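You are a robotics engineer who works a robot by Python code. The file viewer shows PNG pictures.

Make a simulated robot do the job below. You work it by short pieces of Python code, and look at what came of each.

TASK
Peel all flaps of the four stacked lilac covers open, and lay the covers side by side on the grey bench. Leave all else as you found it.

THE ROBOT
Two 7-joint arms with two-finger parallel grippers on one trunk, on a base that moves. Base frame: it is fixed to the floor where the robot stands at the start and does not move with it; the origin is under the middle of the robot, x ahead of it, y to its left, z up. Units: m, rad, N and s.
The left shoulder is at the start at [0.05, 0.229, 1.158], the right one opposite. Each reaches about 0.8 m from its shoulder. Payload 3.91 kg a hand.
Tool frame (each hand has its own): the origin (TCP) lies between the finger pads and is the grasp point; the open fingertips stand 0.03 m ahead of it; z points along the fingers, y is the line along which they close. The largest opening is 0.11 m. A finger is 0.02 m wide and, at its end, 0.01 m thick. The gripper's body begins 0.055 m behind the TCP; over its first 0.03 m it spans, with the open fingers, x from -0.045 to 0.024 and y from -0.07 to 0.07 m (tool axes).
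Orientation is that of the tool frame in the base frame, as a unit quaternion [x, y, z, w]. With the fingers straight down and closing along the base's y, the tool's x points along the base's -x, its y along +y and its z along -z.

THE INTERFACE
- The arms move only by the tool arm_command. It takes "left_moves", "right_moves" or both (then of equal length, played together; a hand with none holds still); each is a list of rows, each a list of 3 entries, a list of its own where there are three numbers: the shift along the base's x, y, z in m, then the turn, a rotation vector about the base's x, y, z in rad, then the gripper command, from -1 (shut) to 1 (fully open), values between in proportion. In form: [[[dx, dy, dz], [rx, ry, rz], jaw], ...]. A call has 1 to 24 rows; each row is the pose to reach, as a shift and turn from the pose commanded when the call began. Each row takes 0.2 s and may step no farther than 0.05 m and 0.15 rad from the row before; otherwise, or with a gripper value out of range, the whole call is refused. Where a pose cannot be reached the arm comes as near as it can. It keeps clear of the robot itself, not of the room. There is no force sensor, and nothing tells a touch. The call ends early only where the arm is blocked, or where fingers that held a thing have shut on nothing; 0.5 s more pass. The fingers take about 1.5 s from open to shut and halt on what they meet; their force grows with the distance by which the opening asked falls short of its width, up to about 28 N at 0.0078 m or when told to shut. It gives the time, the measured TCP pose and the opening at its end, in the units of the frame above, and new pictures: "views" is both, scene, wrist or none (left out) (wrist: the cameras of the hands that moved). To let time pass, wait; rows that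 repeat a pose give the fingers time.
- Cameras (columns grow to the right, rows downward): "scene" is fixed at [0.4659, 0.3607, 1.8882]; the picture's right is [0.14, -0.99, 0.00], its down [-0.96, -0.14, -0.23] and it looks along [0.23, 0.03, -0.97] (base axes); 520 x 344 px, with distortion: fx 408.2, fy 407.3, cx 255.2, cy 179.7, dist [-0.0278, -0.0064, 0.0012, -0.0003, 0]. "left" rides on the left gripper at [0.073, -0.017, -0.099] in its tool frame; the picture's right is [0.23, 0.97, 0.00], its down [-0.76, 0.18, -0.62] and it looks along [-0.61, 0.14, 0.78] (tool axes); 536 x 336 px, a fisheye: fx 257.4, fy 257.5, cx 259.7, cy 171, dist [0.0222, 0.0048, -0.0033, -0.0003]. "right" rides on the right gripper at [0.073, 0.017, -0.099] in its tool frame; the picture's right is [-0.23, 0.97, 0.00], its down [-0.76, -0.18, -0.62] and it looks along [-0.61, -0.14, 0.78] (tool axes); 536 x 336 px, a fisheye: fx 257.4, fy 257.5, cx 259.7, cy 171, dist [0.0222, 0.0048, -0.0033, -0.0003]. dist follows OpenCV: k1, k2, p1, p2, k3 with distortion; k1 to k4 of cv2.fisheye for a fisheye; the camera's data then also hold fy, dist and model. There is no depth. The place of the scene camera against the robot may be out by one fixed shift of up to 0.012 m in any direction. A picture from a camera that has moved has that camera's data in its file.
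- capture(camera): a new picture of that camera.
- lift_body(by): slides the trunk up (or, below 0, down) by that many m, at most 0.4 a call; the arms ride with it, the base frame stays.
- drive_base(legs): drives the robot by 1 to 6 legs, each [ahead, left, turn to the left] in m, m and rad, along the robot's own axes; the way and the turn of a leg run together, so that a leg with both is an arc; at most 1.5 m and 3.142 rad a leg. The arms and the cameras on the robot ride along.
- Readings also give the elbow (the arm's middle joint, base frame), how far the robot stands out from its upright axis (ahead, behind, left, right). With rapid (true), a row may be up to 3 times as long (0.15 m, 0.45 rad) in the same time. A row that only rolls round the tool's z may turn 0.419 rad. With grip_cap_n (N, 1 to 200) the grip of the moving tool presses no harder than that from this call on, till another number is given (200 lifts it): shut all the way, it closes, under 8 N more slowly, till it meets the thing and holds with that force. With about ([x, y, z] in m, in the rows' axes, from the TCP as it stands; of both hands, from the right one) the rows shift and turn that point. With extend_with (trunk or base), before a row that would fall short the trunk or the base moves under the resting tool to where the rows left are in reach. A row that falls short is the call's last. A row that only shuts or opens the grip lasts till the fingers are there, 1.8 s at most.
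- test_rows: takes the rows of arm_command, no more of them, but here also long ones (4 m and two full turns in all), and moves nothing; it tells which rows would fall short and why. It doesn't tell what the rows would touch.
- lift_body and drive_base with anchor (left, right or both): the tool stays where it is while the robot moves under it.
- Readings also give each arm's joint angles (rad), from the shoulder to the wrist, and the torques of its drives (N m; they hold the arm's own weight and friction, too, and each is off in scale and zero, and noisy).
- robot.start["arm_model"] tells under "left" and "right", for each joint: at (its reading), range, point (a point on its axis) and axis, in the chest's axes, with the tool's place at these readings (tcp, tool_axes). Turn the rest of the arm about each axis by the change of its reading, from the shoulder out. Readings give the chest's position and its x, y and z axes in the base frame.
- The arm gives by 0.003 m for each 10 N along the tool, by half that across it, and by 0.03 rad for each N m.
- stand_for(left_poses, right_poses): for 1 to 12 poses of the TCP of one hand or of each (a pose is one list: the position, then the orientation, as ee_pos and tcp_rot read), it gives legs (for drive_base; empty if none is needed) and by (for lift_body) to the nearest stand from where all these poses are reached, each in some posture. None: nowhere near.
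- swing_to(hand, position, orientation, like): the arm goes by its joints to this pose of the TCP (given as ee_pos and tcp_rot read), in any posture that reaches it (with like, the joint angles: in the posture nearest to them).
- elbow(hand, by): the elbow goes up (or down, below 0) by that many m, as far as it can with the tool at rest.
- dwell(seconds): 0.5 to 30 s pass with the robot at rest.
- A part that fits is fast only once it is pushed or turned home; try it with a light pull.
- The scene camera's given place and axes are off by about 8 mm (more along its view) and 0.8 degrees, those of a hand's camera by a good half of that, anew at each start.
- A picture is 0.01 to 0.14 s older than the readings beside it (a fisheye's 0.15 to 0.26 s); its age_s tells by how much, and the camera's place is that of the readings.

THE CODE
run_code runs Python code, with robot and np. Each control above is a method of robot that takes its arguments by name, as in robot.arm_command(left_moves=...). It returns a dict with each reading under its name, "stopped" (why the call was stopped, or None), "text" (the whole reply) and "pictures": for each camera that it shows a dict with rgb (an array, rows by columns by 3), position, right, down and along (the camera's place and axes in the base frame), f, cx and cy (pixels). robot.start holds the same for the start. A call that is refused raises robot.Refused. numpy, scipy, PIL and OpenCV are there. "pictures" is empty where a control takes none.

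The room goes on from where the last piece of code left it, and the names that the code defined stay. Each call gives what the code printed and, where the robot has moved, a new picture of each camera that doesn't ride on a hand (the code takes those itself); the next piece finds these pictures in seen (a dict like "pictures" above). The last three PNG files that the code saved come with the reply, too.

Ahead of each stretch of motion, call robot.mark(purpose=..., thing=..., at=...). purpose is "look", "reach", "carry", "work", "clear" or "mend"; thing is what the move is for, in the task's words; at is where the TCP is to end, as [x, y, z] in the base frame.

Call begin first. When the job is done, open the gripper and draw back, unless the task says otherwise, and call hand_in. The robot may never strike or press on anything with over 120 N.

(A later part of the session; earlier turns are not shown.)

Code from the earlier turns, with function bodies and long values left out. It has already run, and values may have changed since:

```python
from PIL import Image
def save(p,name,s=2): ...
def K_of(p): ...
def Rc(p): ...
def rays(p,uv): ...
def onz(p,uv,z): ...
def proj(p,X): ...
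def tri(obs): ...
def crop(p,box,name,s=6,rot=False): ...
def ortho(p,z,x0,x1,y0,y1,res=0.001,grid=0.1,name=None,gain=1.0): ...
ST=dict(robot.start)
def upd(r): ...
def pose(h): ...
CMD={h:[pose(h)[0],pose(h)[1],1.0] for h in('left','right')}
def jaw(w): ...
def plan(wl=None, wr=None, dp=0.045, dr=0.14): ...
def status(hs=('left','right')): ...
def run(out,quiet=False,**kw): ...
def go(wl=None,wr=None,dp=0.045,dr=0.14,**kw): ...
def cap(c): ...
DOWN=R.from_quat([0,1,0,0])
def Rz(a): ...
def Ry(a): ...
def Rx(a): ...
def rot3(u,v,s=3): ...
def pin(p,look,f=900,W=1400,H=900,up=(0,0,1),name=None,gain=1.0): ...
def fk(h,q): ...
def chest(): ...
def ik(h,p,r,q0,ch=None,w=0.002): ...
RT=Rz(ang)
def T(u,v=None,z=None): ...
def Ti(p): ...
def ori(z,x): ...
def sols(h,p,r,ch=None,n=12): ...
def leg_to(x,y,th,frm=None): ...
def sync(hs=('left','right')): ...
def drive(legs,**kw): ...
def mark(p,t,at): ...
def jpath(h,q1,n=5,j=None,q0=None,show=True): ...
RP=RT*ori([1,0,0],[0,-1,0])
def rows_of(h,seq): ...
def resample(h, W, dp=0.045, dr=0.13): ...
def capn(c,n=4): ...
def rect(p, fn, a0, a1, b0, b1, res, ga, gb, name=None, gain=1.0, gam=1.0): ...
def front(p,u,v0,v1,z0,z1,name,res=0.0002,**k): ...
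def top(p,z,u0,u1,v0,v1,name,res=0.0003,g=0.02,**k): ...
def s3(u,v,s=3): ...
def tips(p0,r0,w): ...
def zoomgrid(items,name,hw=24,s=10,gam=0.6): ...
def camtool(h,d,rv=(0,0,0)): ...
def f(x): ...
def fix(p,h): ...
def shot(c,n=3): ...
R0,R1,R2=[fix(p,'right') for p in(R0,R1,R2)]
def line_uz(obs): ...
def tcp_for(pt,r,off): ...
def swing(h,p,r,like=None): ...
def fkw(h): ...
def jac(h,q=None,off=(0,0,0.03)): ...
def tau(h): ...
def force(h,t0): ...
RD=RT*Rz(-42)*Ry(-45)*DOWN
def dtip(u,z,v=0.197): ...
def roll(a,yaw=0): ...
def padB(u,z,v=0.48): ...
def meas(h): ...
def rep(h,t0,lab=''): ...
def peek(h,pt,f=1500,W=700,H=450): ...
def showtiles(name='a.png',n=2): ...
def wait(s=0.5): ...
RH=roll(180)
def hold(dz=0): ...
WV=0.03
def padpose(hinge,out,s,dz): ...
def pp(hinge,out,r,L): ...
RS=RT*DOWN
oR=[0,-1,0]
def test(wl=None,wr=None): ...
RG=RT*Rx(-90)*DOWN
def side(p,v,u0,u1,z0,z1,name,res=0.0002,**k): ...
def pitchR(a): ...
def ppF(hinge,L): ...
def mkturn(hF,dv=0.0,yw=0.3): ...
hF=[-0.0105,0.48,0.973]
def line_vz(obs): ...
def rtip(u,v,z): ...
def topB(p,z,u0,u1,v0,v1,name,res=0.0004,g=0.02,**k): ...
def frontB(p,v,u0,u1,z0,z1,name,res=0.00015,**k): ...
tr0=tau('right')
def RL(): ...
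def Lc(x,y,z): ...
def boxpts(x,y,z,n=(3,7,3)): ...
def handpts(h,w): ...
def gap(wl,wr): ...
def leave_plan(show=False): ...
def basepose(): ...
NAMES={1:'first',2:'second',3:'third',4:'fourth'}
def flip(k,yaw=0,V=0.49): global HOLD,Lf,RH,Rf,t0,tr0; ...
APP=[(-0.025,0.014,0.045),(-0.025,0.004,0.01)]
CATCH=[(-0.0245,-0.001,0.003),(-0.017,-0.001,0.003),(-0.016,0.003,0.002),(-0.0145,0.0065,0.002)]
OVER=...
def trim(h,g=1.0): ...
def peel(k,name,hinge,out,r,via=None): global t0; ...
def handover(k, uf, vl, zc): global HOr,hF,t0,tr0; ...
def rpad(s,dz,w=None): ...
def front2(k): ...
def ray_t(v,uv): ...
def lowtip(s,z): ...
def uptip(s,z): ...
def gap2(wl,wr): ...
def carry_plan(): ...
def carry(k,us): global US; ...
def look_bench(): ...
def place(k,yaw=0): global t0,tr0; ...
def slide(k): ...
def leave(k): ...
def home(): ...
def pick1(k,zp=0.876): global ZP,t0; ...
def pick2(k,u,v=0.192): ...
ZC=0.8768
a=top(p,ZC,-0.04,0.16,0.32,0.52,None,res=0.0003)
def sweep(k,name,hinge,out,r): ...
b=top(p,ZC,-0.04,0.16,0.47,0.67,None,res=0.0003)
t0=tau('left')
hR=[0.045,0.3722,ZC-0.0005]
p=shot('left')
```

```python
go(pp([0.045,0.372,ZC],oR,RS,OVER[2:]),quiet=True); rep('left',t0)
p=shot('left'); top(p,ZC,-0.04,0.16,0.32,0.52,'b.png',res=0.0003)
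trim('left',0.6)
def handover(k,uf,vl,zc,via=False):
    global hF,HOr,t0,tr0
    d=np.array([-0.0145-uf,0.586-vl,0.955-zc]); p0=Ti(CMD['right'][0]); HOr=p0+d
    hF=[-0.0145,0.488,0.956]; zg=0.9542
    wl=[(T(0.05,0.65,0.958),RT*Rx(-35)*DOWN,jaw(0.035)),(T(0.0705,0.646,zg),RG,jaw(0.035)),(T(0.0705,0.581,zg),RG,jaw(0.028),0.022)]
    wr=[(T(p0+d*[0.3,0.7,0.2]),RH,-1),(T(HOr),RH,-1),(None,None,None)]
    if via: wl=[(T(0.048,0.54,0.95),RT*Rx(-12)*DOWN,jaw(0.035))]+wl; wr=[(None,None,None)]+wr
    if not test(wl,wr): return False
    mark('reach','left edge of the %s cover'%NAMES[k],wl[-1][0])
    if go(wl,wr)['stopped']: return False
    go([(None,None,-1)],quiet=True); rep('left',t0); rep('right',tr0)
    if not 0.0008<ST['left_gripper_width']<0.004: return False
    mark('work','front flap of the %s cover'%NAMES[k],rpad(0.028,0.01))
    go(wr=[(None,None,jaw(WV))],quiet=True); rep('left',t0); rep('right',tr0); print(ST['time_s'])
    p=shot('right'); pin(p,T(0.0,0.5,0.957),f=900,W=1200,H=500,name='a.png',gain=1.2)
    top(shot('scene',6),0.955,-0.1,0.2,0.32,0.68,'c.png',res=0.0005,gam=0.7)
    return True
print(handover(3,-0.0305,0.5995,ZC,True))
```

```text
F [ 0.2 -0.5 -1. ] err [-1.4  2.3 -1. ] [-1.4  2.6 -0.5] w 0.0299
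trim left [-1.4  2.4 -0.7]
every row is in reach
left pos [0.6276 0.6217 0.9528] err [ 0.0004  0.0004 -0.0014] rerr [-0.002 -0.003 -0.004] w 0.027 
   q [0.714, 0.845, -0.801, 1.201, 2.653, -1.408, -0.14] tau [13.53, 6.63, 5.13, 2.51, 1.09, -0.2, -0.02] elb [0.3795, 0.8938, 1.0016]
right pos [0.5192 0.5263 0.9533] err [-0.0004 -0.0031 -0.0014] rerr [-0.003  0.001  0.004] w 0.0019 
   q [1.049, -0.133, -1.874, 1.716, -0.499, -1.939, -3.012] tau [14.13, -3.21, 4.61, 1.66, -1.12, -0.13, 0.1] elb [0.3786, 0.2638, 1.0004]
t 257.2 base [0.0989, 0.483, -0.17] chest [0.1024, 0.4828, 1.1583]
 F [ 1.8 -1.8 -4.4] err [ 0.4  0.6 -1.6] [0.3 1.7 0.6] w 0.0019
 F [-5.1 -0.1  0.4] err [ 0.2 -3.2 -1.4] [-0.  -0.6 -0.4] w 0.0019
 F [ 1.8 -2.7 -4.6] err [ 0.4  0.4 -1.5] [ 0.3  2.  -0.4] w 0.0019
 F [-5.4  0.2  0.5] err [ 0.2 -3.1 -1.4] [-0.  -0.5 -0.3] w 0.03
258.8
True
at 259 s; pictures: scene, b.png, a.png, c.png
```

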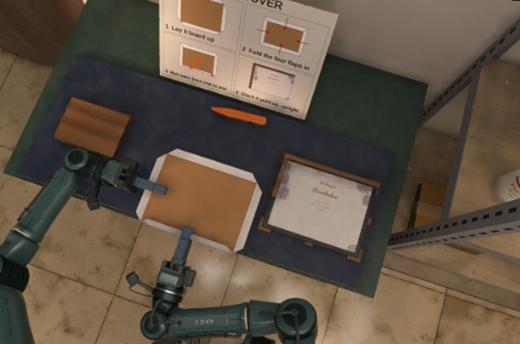

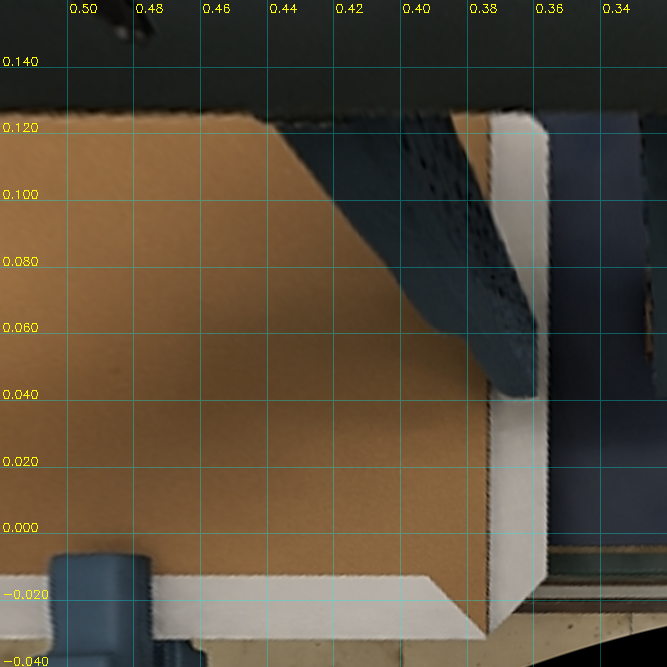

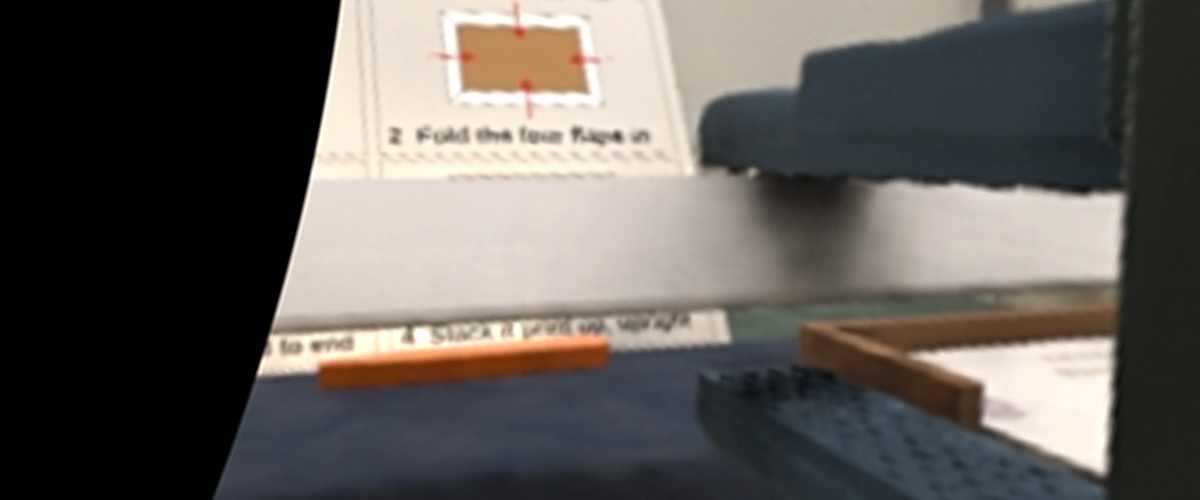

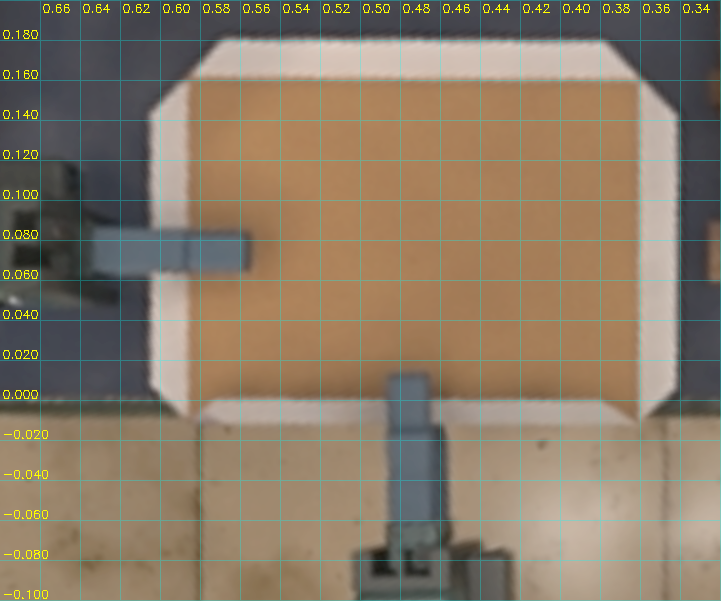

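```python
def frontA(s0):
    global FP0,FS0
    FP0=Ti(CMD['right'][0]); FS0=s0
    wr=[fw(s0+0.009,0.0005,180,3,0.005),fw(s0+0.021,-0.0015,179,6,0.006)]
    if not test(wr=wr+frontB_pts()): return False
    go(wr=wr,quiet=True); rep('right',tr0)
    p=shot('right'); pin(p,T(-0.02,0.5,0.957),f=900,W=1200,H=400,name='b.png',gain=1.2)
    s=shot('scene',4); im=top(s,0.96,-0.008,0.004,0.39,0.44,None,res=0.001,g=0).reshape(-1,3).mean(0); print('colour behind the fold',im)
    return im[0]>1.5*im[2]
def fw(s,dz,ro,yw,d):
    r=roll(ro,yw); tip=FP0+np.array([0.03-(s-FS0),0,dz]); return (tcp_for(T(tip),r,[0,0,0.03]),r,None,d)
def frontB_pts(): return [fw(0.007,-0.0095,176,10,0.007),fw(0.012,-0.014,174,12,0.007),fw(0.0125,-0.0165,173,13,0.003),fw(0.028,-0.009,172,14,0.006)]
def frontB():
    go(wr=frontB_pts(),quiet=True); rep('right',tr0)
    p=shot('right'); print(Ti(p['position'])); front(p,-0.015,0.42,0.53,0.93,0.975,'a.png',res=0.0001)
    top(shot('scene',6),0.955,-0.1,0.2,0.32,0.68,'c.png',res=0.0005,gam=0.7)
if frontA(-0.024): frontB()
```

```text
every row is in reach
 F [-5.2 -0.4  0.5] err [-0.4 -1.5 -1.5] [-0.3  0.4 -0.7] w 0.03
colour behind the fold [134.1783  91.62    56.0217]
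 F [-3.4 -0.   0.8] err [-0.7 -1.8 -0.6] [ 0.1  0.  -0.3] w 0.03
[-0.1768  0.5028  0.9717]
at 262 s; pictures: scene, b.png, a.png, c.png
```

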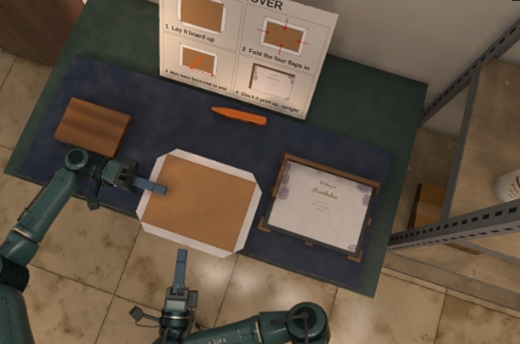

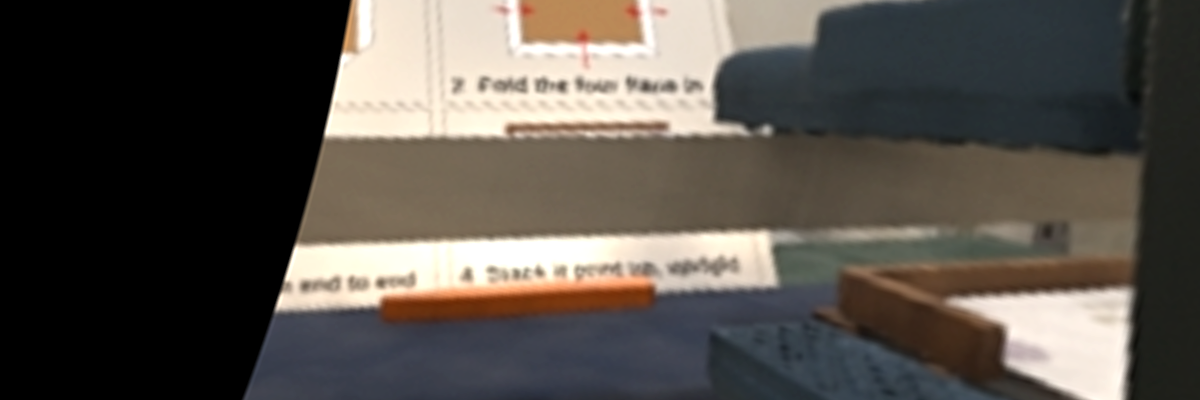

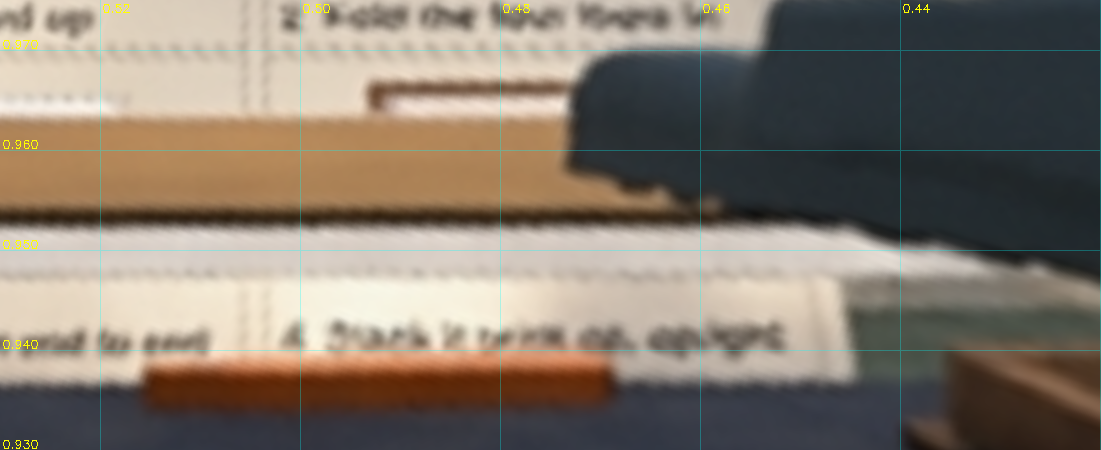

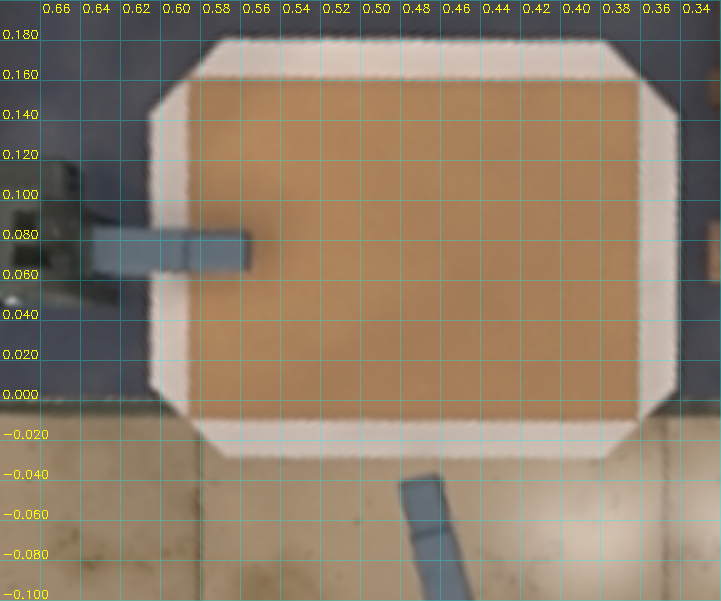

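```python
print(carry(3,-0.869))
```

```text
rows 36 gaps [0.019 0.049 0.057 0.064 0.072 0.078 0.085 0.089 0.094 0.098 0.1   0.102
 0.1   0.093 0.088 0.085 0.081 0.078] right min z 0.986
every row is in reach
left pos [0.5832 0.4182 0.9469] err [-0.002  -0.0015  0.0019] rerr [-0.    -0.002 -0.   ] w 0.0019 
   q [0.417, 0.255, -1.105, 1.906, 2.176, 1.216, -0.29] tau [10.2, -1.78, 3.54, 5.48, -1.06, -0.43, 0.03] elb [0.3285, 0.7367, 0.8841]
right pos [0.5787 0.267  1.0484] err [-0.0009 -0.0015 -0.0016] rerr [ 0.    -0.    -0.002] w 0.0 
   q [0.705, 0.344, -0.267, 2.025, 0.833, -1.738, -0.021] tau [16.25, 1.08, 2.76, 2.26, -0.08, 0.74, 0.05] elb [0.2995, 0.1139, 0.9441]
t 270.3 base [0.0989, 0.4829, -0.17] chest [0.1015, 0.4816, 1.1574]
stopped None [-0.1678, 1.5243, 1.38] t 278.2
[-0.8713  1.3296 89.2259] 0.0019
True
at 278 s; pictures: scene, a.png, b.png
```

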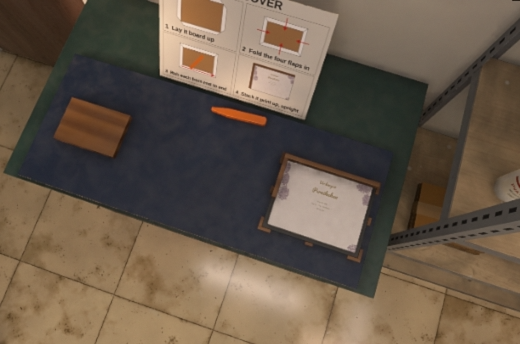

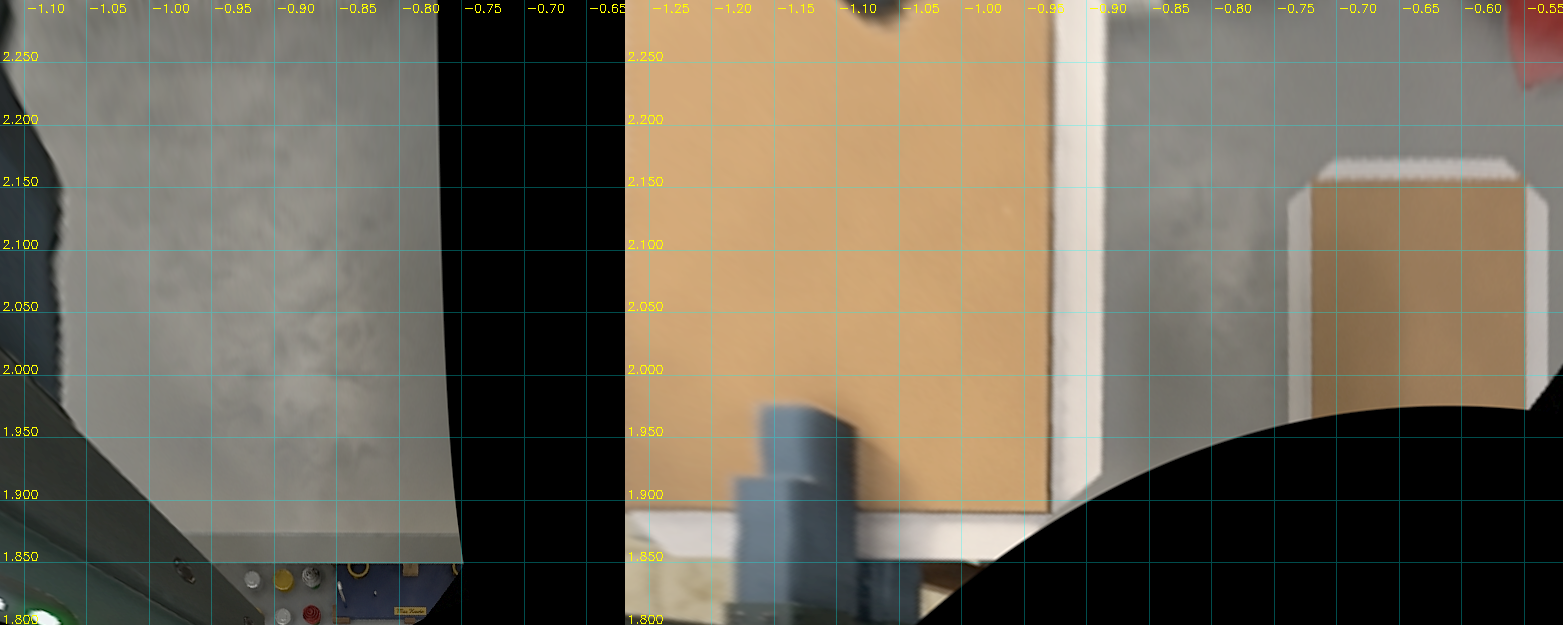

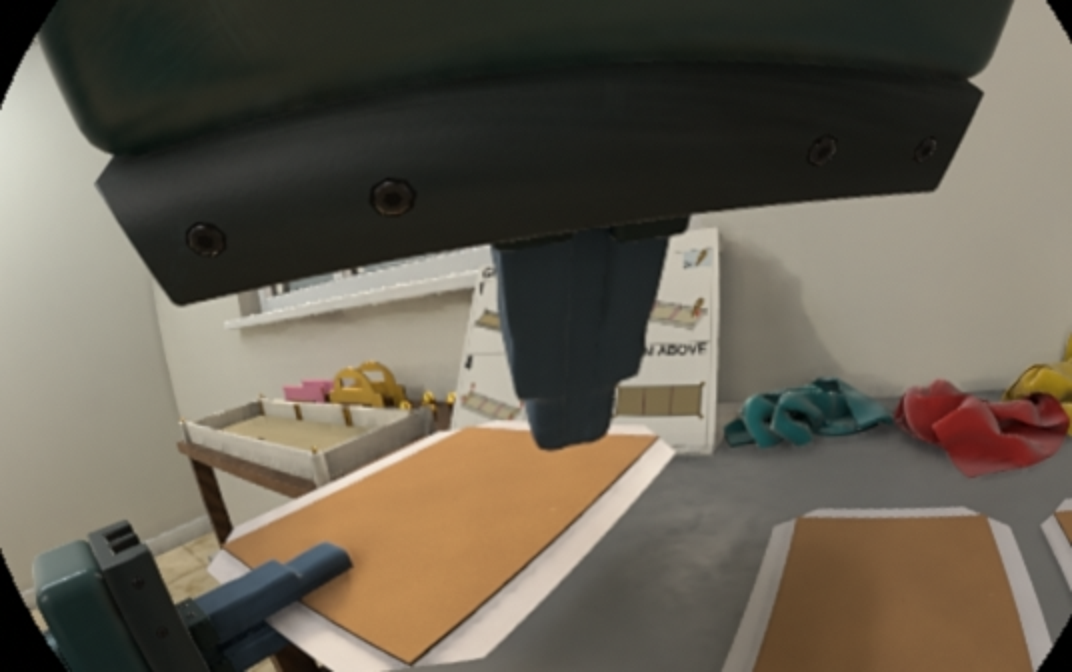

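```python
ok=place(3,0); print(ok)
if ok: slide(3)
```

```text
every row is in reach
left pos [-0.0767  2.0168  0.824 ] err [ 0.0004 -0.0006  0.    ] rerr [-0.002 -0.001  0.003] w 0.0019 
   q [0.374, 0.166, -1.173, 1.463, 1.932, 1.115, 0.112] tau [9.81, -3.73, 2.78, 5.7, -1.11, 0.08, -0.06] elb [-0.3904, 1.7394, 0.8711]
right pos [-0.0508  2.112   0.8617] err [-0.      0.0026  0.0008] rerr [-0.003 -0.003 -0.005] w 0.0 
   q [0.648, 0.079, -0.562, 1.375, 0.546, -1.119, -0.192] tau [18.96, -1.86, 2.29, 3.69, 0.01, 0.69, 0.06] elb [0.1186, 1.7225, 0.9174]
t 280.6 base [-0.168, 1.5246, 1.38] chest [-0.1667, 1.5234, 1.158]
trim left [ 0.8 -0.2  0.7]
trim right [0.2 2.4 1.5]
 F [-0.3 -0.8  0.1] err [0.5 1.9 0.5] [1.4 0.2 0.8] w 0.0019
 F [ 0.6 -0.4  3.6] err [-1.6 -0.9  2.8] [-0.1 -0.9  4.4] w 0.0
 F [ 0.2 -0.7  0.8] err [0.5 1.6 0.8] [1.6 0.  1.5] w 0.0248
 F [0.1 0.5 3.3] err [-1.6 -0.9  2.7] [-0.3 -0.7  4.7] w 0.0
True
 F [-2.1  0.5  2.8] err [-2.4 -2.1  3.4] [-3.1 -2.   3. ] w 0.0
at 284 s; pictures: scene, a.png, b.png, c.png
```

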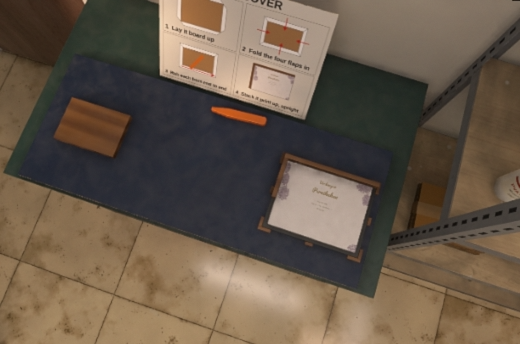

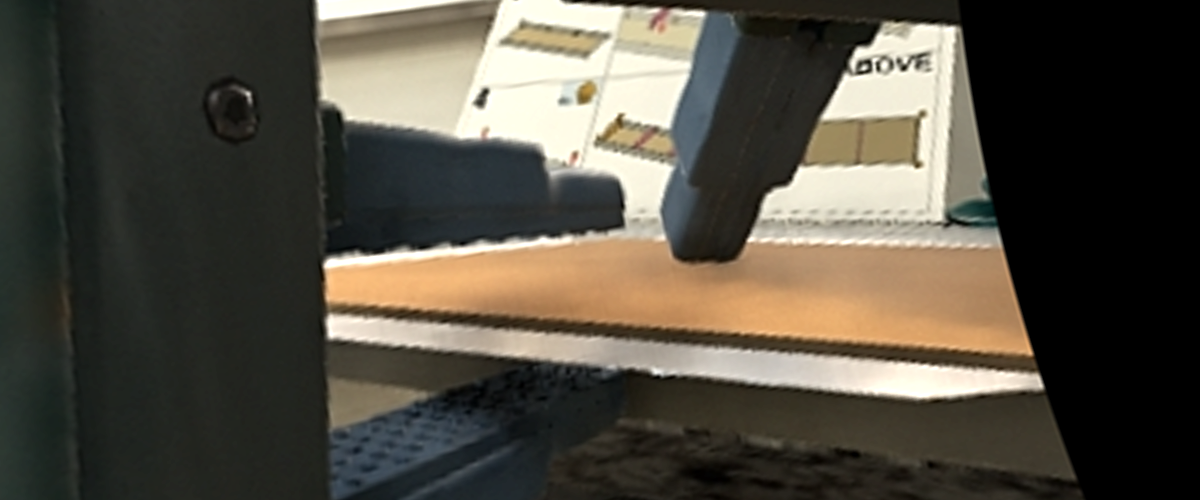

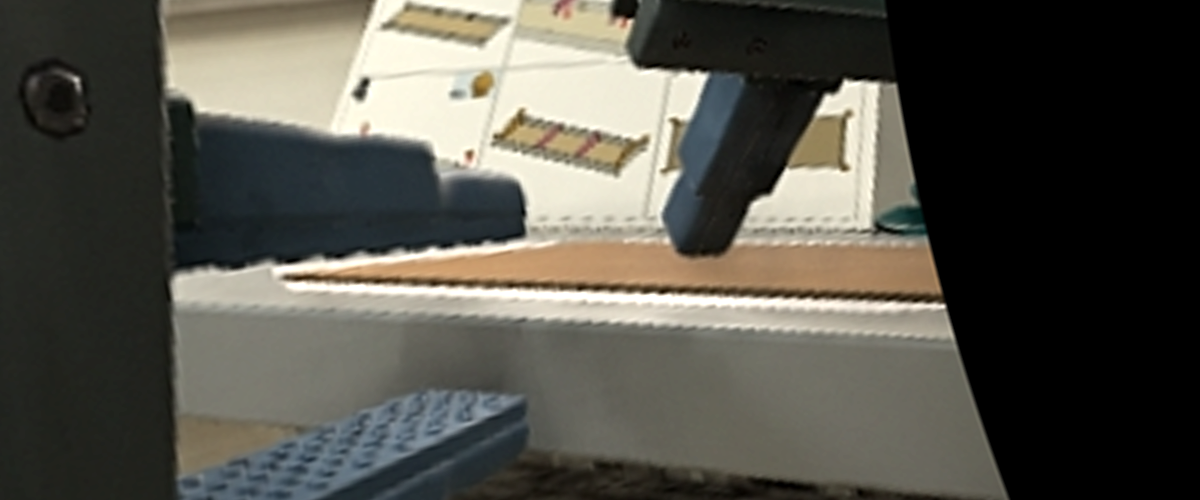

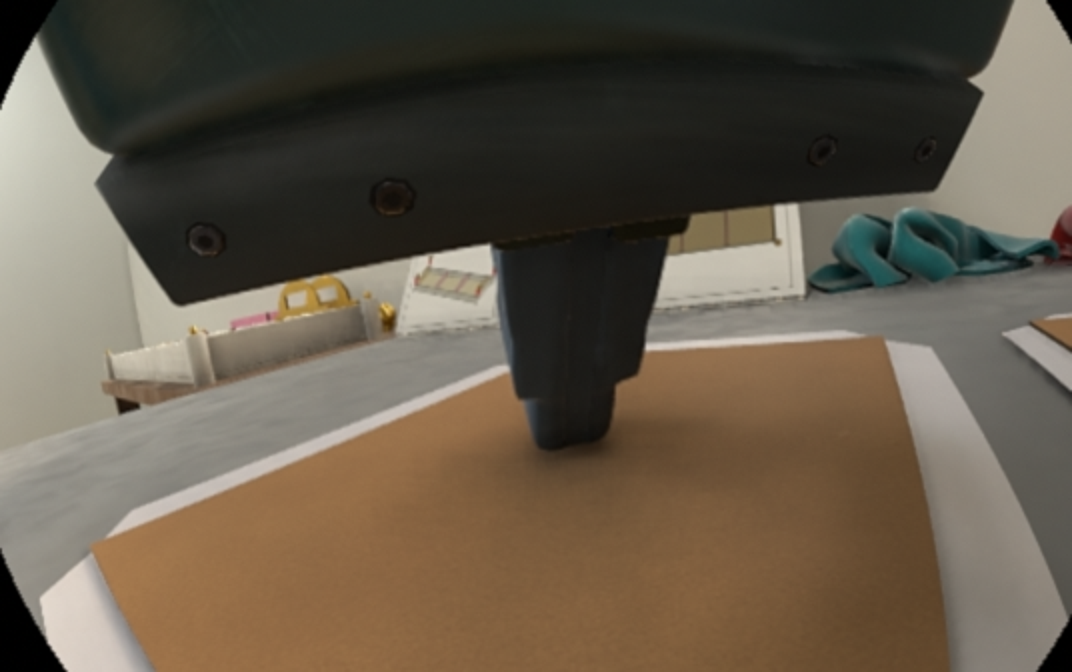

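```python
print(leave(3) and home())
```

```text
rows 32 min gap 0.071 at 2
every row is in reach
left pos [-0.1571  2.0936  1.019 ] err [ 0.0029  0.0002 -0.001 ] rerr [ 0.     0.001 -0.005] w 0.0001 
   q [1.684, 0.648, -1.646, 1.634, 1.52, -1.052, 0.281] tau [15.68, -0.32, 6.55, -0.99, -0.24, 0.45, 0.0] elb [-0.5013, 1.9011, 1.1845]
right pos [0.13   1.9141 0.9581] err [-0.0014 -0.0008 -0.0019] rerr [0.    0.001 0.002] w 0.0251 
   q [-0.133, 0.71, -0.492, 2.314, -0.84, -0.822, -0.269] tau [6.89, 3.14, 2.92, 3.71, -0.72, 0.25, 0.06] elb [0.2565, 1.4814, 0.9159]
t 292.1 base [-0.168, 1.5246, 1.38] chest [-0.166, 1.5248, 1.157]
stopped None [-0.2818, 0.9094, -0.178] t 297.0
[-0.8751  0.7043 -0.0409]
stopped None [0.0943, 0.4815, -0.181] t 300.7
[-0.4294  0.3494 -0.2128]
True
at 301 s; pictures: scene, a.png, b.png, c.png
```

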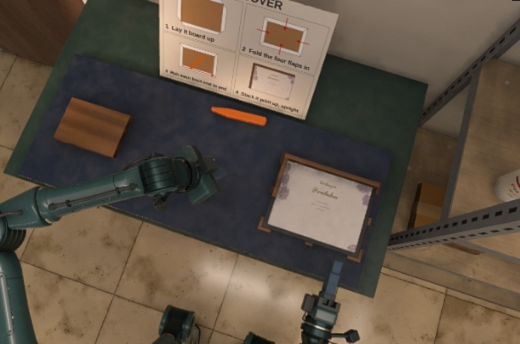

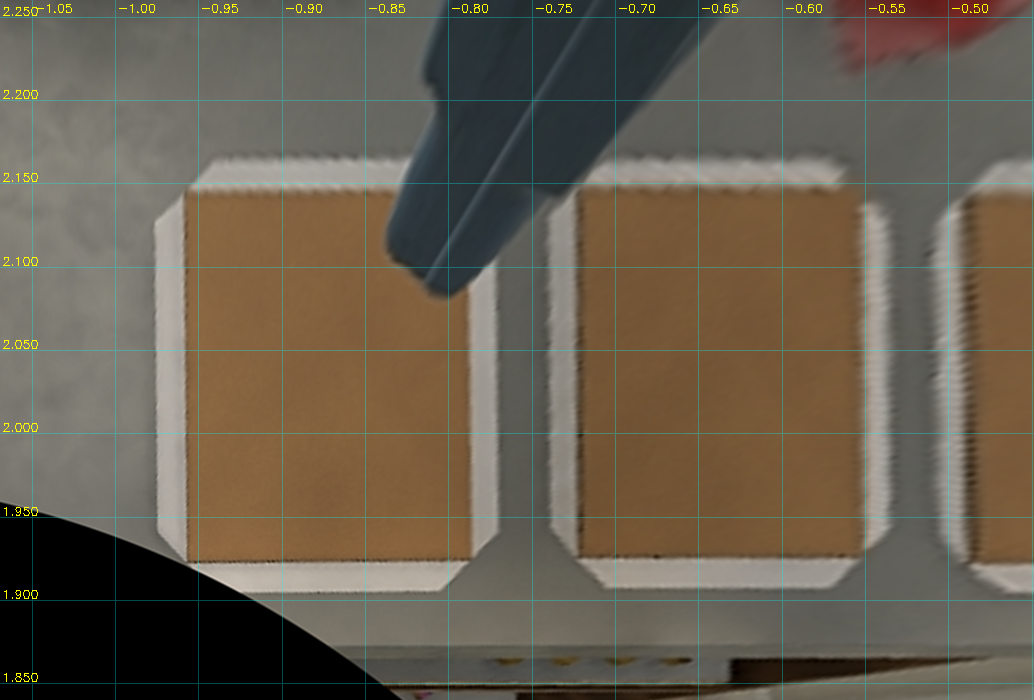

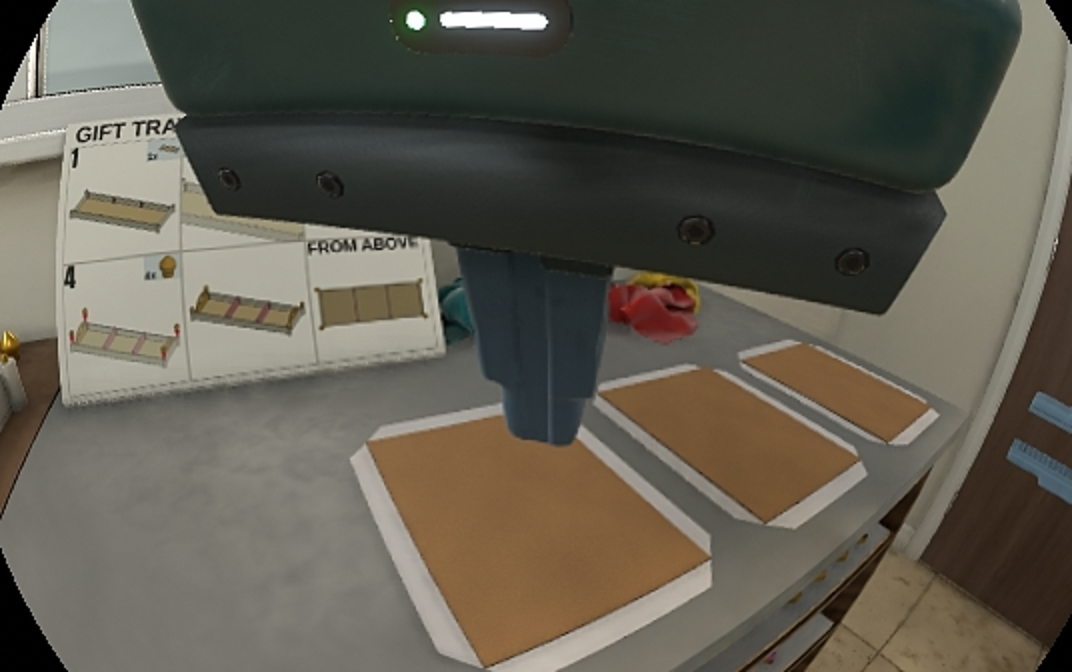

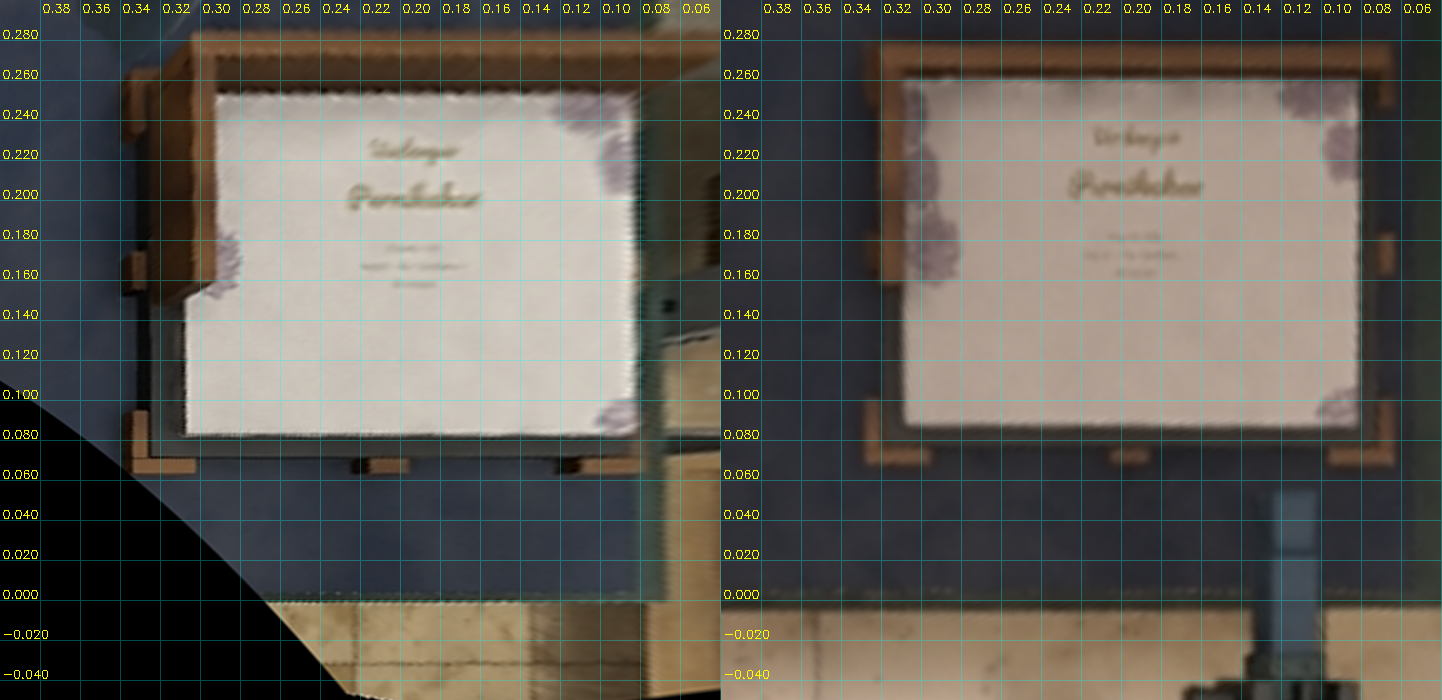

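```python
def pick1(k,zp,zr,u0=0.231):
    global t0,ZP
    ZP=zp
    wl=[(dtip(0.21,0.925,0.24),RD,-1),(dtip(u0,zp+0.017,0.196),RD,-1,0.025),(dtip(u0,zp+0.009,0.196),RD,-1,0.005)]
    wr=[(T(-0.03,0.18,0.905),RP,jaw(0.025)),(T(-0.037,0.191,zr+0.003),RP,jaw(0.02)),(T(-0.037,0.191,zr),RP,jaw(0.02))]
    if not(gap(wl,wr)>0.03 and test(wl+[(dtip(u0,ZP,0.196),RD,-1),(dtip(0.09,ZP,0.193),RD,-1)],wr+[wr[-1]]*2)): return False
    mark('reach',NAMES[k]+' lilac cover',dtip(u0,ZP,0.196))
    if go(wl,wr)['stopped']: return False
    trim('left',0.6); trim('right',0.6); t0=tau('left')
    go([(dtip(u0,ZP,0.196),RD,-1,0.004)],[(T(-0.036,0.191,zr),RP,None)],quiet=True); rep('left',t0)
    return force('left',t0)[2]>2.5
ok=pick1(4,0.866,0.867); print(ok)
if ok: pick2(4,0.13,0.193)
```

```text
rows 10 min gap 0.122 at 9
every row is in reach
left pos [0.7101 0.2257 0.9045] err [0.0017 0.0002 0.0016] rerr [-0.002 -0.     0.007] w 0.0001 
   q [1.372, -0.15, -1.663, 0.728, 1.278, -0.614, 0.291] tau [18.53, -0.81, 4.5, 0.48, -0.2, 0.47, -0.03] elb [0.4691, 0.5818, 1.0924]
right pos [0.4508 0.2562 0.8672] err [-0.0018 -0.0002  0.0002] rerr [ 0.004 -0.002  0.003] w 0.0198 
   q [-0.302, 0.513, -0.654, 2.121, -1.393, -0.782, 0.021] tau [3.45, 1.39, 1.48, 4.3, -0.71, -0.02, 0.03] elb [0.0126, 0.1205, 0.8876]
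t 303.9 base [0.0946, 0.4812, -0.181] chest [0.0996, 0.484, 1.1575]
trim left [1.7 0.7 1.3]
trim right [-1.3  0.1  0.3]
 F [-3.   3.2  7.8] err [0.6 0.3 4.2] [ 0.6 -0.3  3.2] w 0.0001
True
 F [ 0.7 -1.2  6.2] err [-1.2 -1.2  4.2] [-1.4 -0.2  3.8] w 0.0001
at 307 s; pictures: scene, b.png, c.png
```

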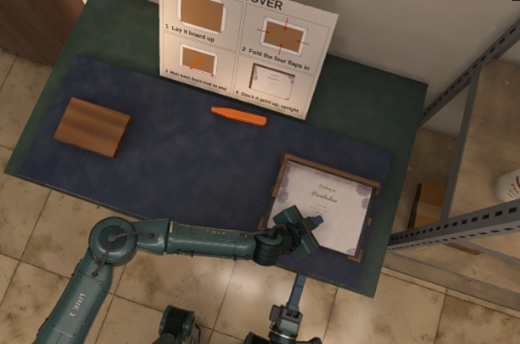

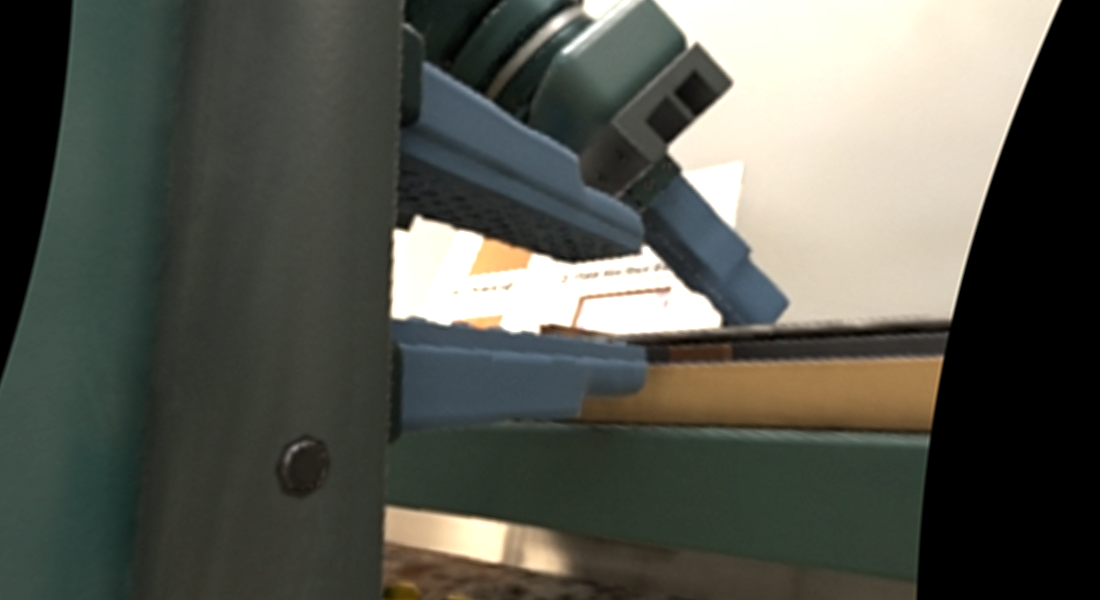

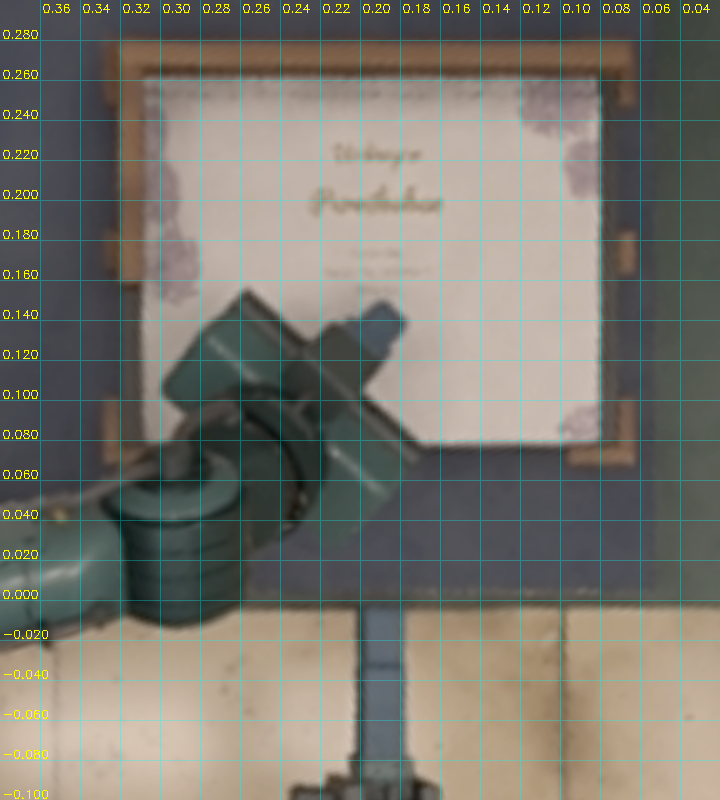

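```python
pr=shot('right',8); pl=shot('left',8)
print(Ti(pr['position']),Ti(pl['position']))
front(pr,0.075,0.125,0.28,0.85,0.88,'a.png',res=0.0001,gam=0.55)
crop(pl,(0,0,536,336),'b.png',3,True)
front(R2,0.075,0.125,0.28,0.85,0.885,'c.png',res=0.0001,gam=0.55)
```

```text
[-0.1305  0.1227  0.847 ] [0.0112 0.2713 0.9178]
at 307 s; pictures: a.png, b.png, c.png
```

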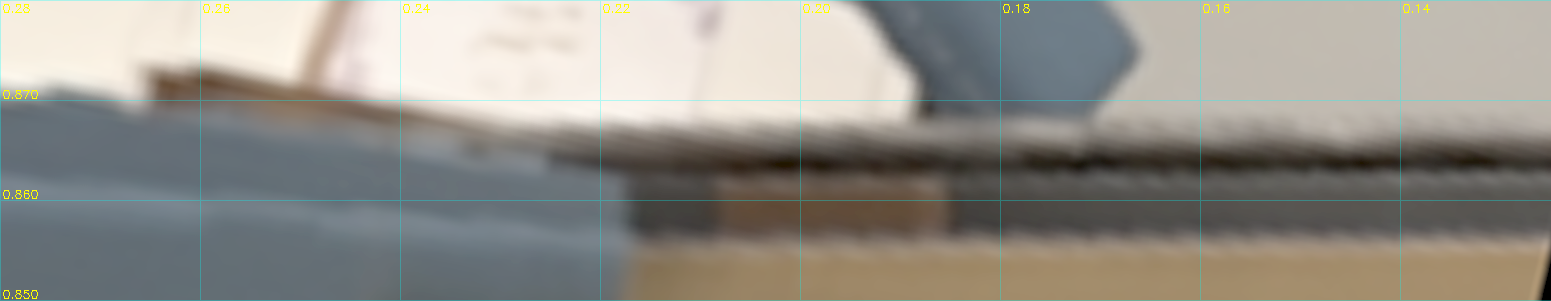

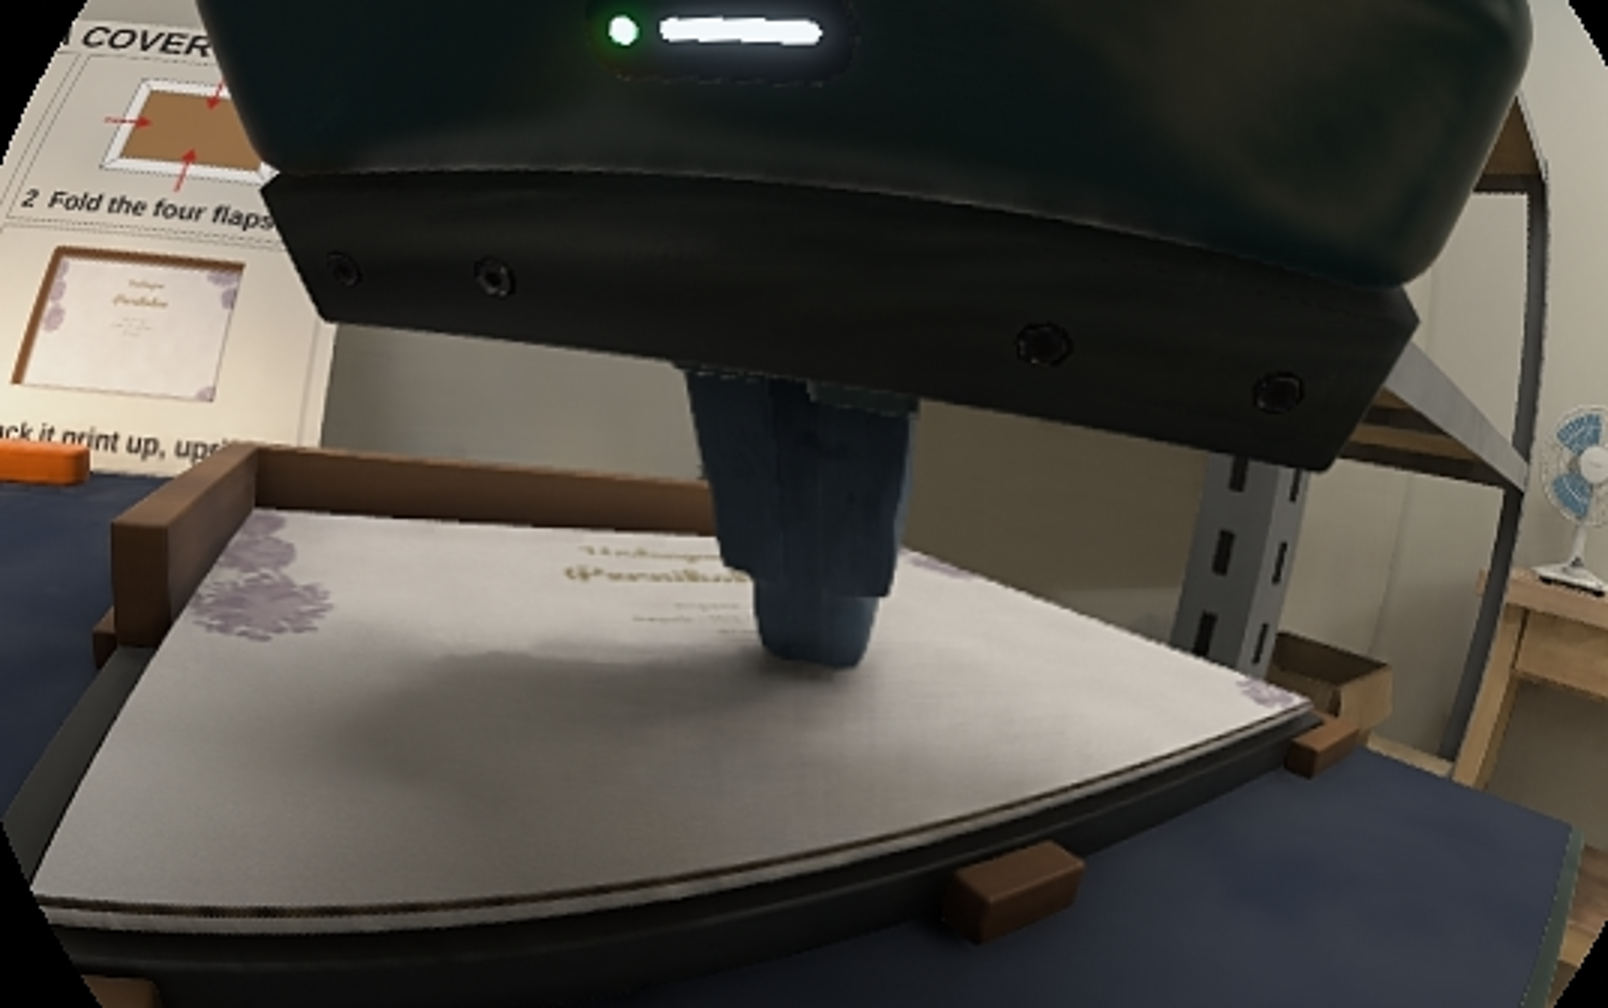

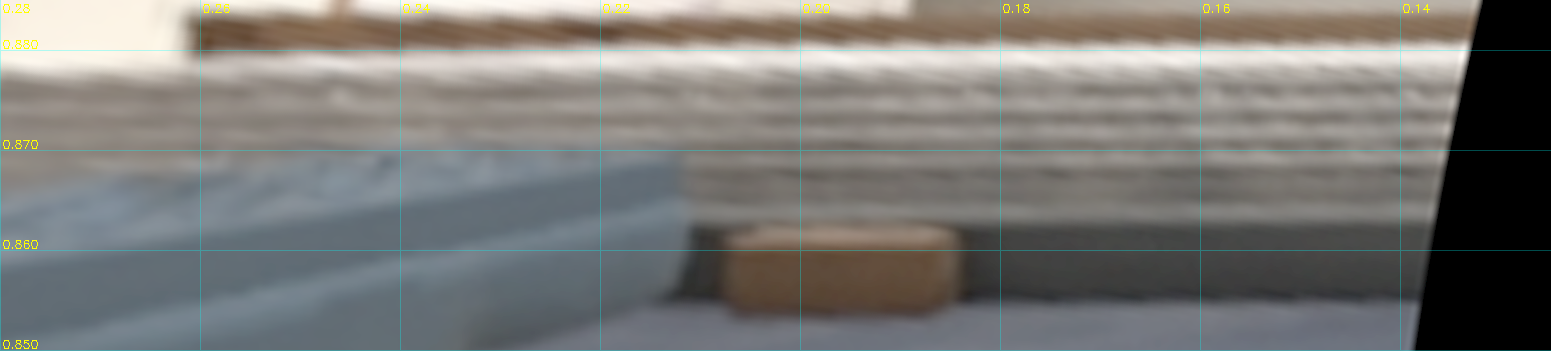

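```python
RK=RT*Ry(45)*RT.inv()*RP; WK=0.04
def hook(u,z,v=0.193): return tcp_for(T(u,v,z),RK,[0,WK/2+0.01,0.03])   # outer tip corner of the near finger
print(RT.inv().apply(RK.apply(np.eye(3))),Ti(hook(0.245,0.875)))
wl=[(dtip(0.13,0.89,0.205),RD,-1,0.015),(dtip(0.14,0.925,0.30),RD,-1),(dtip(0.15,0.935,0.35),RD,-1),(None,None,None),(None,None,None),(None,None,None)]
wr=[(T(-0.04,0.19,0.89),RP,None),(T(-0.02,0.185,0.955),RT*Ry(20)*RT.inv()*RP,jaw(WK)),(hook(0.12,0.925),RK,None),(hook(0.24,0.893),RK,None),(hook(0.246,0.877),RK,None,0.008),(hook(0.2465,0.875),RK,None,0.001)]
if gap(wl,wr)>0.03 and test(wl,wr):
    mark('mend','fourth lilac cover',wr[-1][0])
    go(wl,wr); trim('right',0.8); trim('left',0.6); tr0=tau('right')
    pr=shot('right',4); pl=shot('left',4)
    top(pr,0.8685,0.2,0.3,0.12,0.3,'a.png',res=0.00015,g=0.01,gam=0.7)
    side(pl,0.203,0.2,0.3,0.85,0.91,'b.png',res=0.0001,gam=0.7); print(Ti(pr['position']),Ti(pl['position']),Ti(pr['tool'][0])-Ti(CMD['right'][0]))
```

```text
[[-0.     -1.      0.    ]
 [-0.7071  0.     -0.7071]
 [ 0.7071 -0.     -0.7071]] [0.245  0.193  0.9174]
rows 18 min gap 0.046 at 0
every row is in reach
left pos [0.655  0.3919 0.9624] err [-0.0009  0.0006 -0.0005] rerr [-0.002 -0.001  0.004] w 0.0001 
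   q [1.566, 0.508, -1.756, 1.679, 1.058, -0.712, 0.709] tau [16.01, 0.47, 6.75, -0.04, -0.33, 0.46, -0.02] elb [0.4853, 0.7818, 1.1532]
right pos [0.7321 0.2071 0.9187] err [ 0.0001 -0.0012  0.0013] rerr [-0.    -0.001 -0.   ] w 0.0398 
   q [0.794, 0.195, -0.515, 1.333, 0.185, -1.248, -1.11] tau [21.14, 0.48, 2.61, 3.82, -0.39, 0.65, 0.09] elb [0.324, 0.1575, 0.9537]
t 310.7 base [0.0946, 0.4812, -0.181] chest [0.0983, 0.4833, 1.157]
trim right [-0.1 -1.4  0.7]
trim left [-1.4 -0.  -0.9]
[0.1655 0.1252 0.9693] [0.0336 0.4291 0.9852] [-0.001   0.     -0.0016]
at 311 s; pictures: scene, a.png, b.png
```

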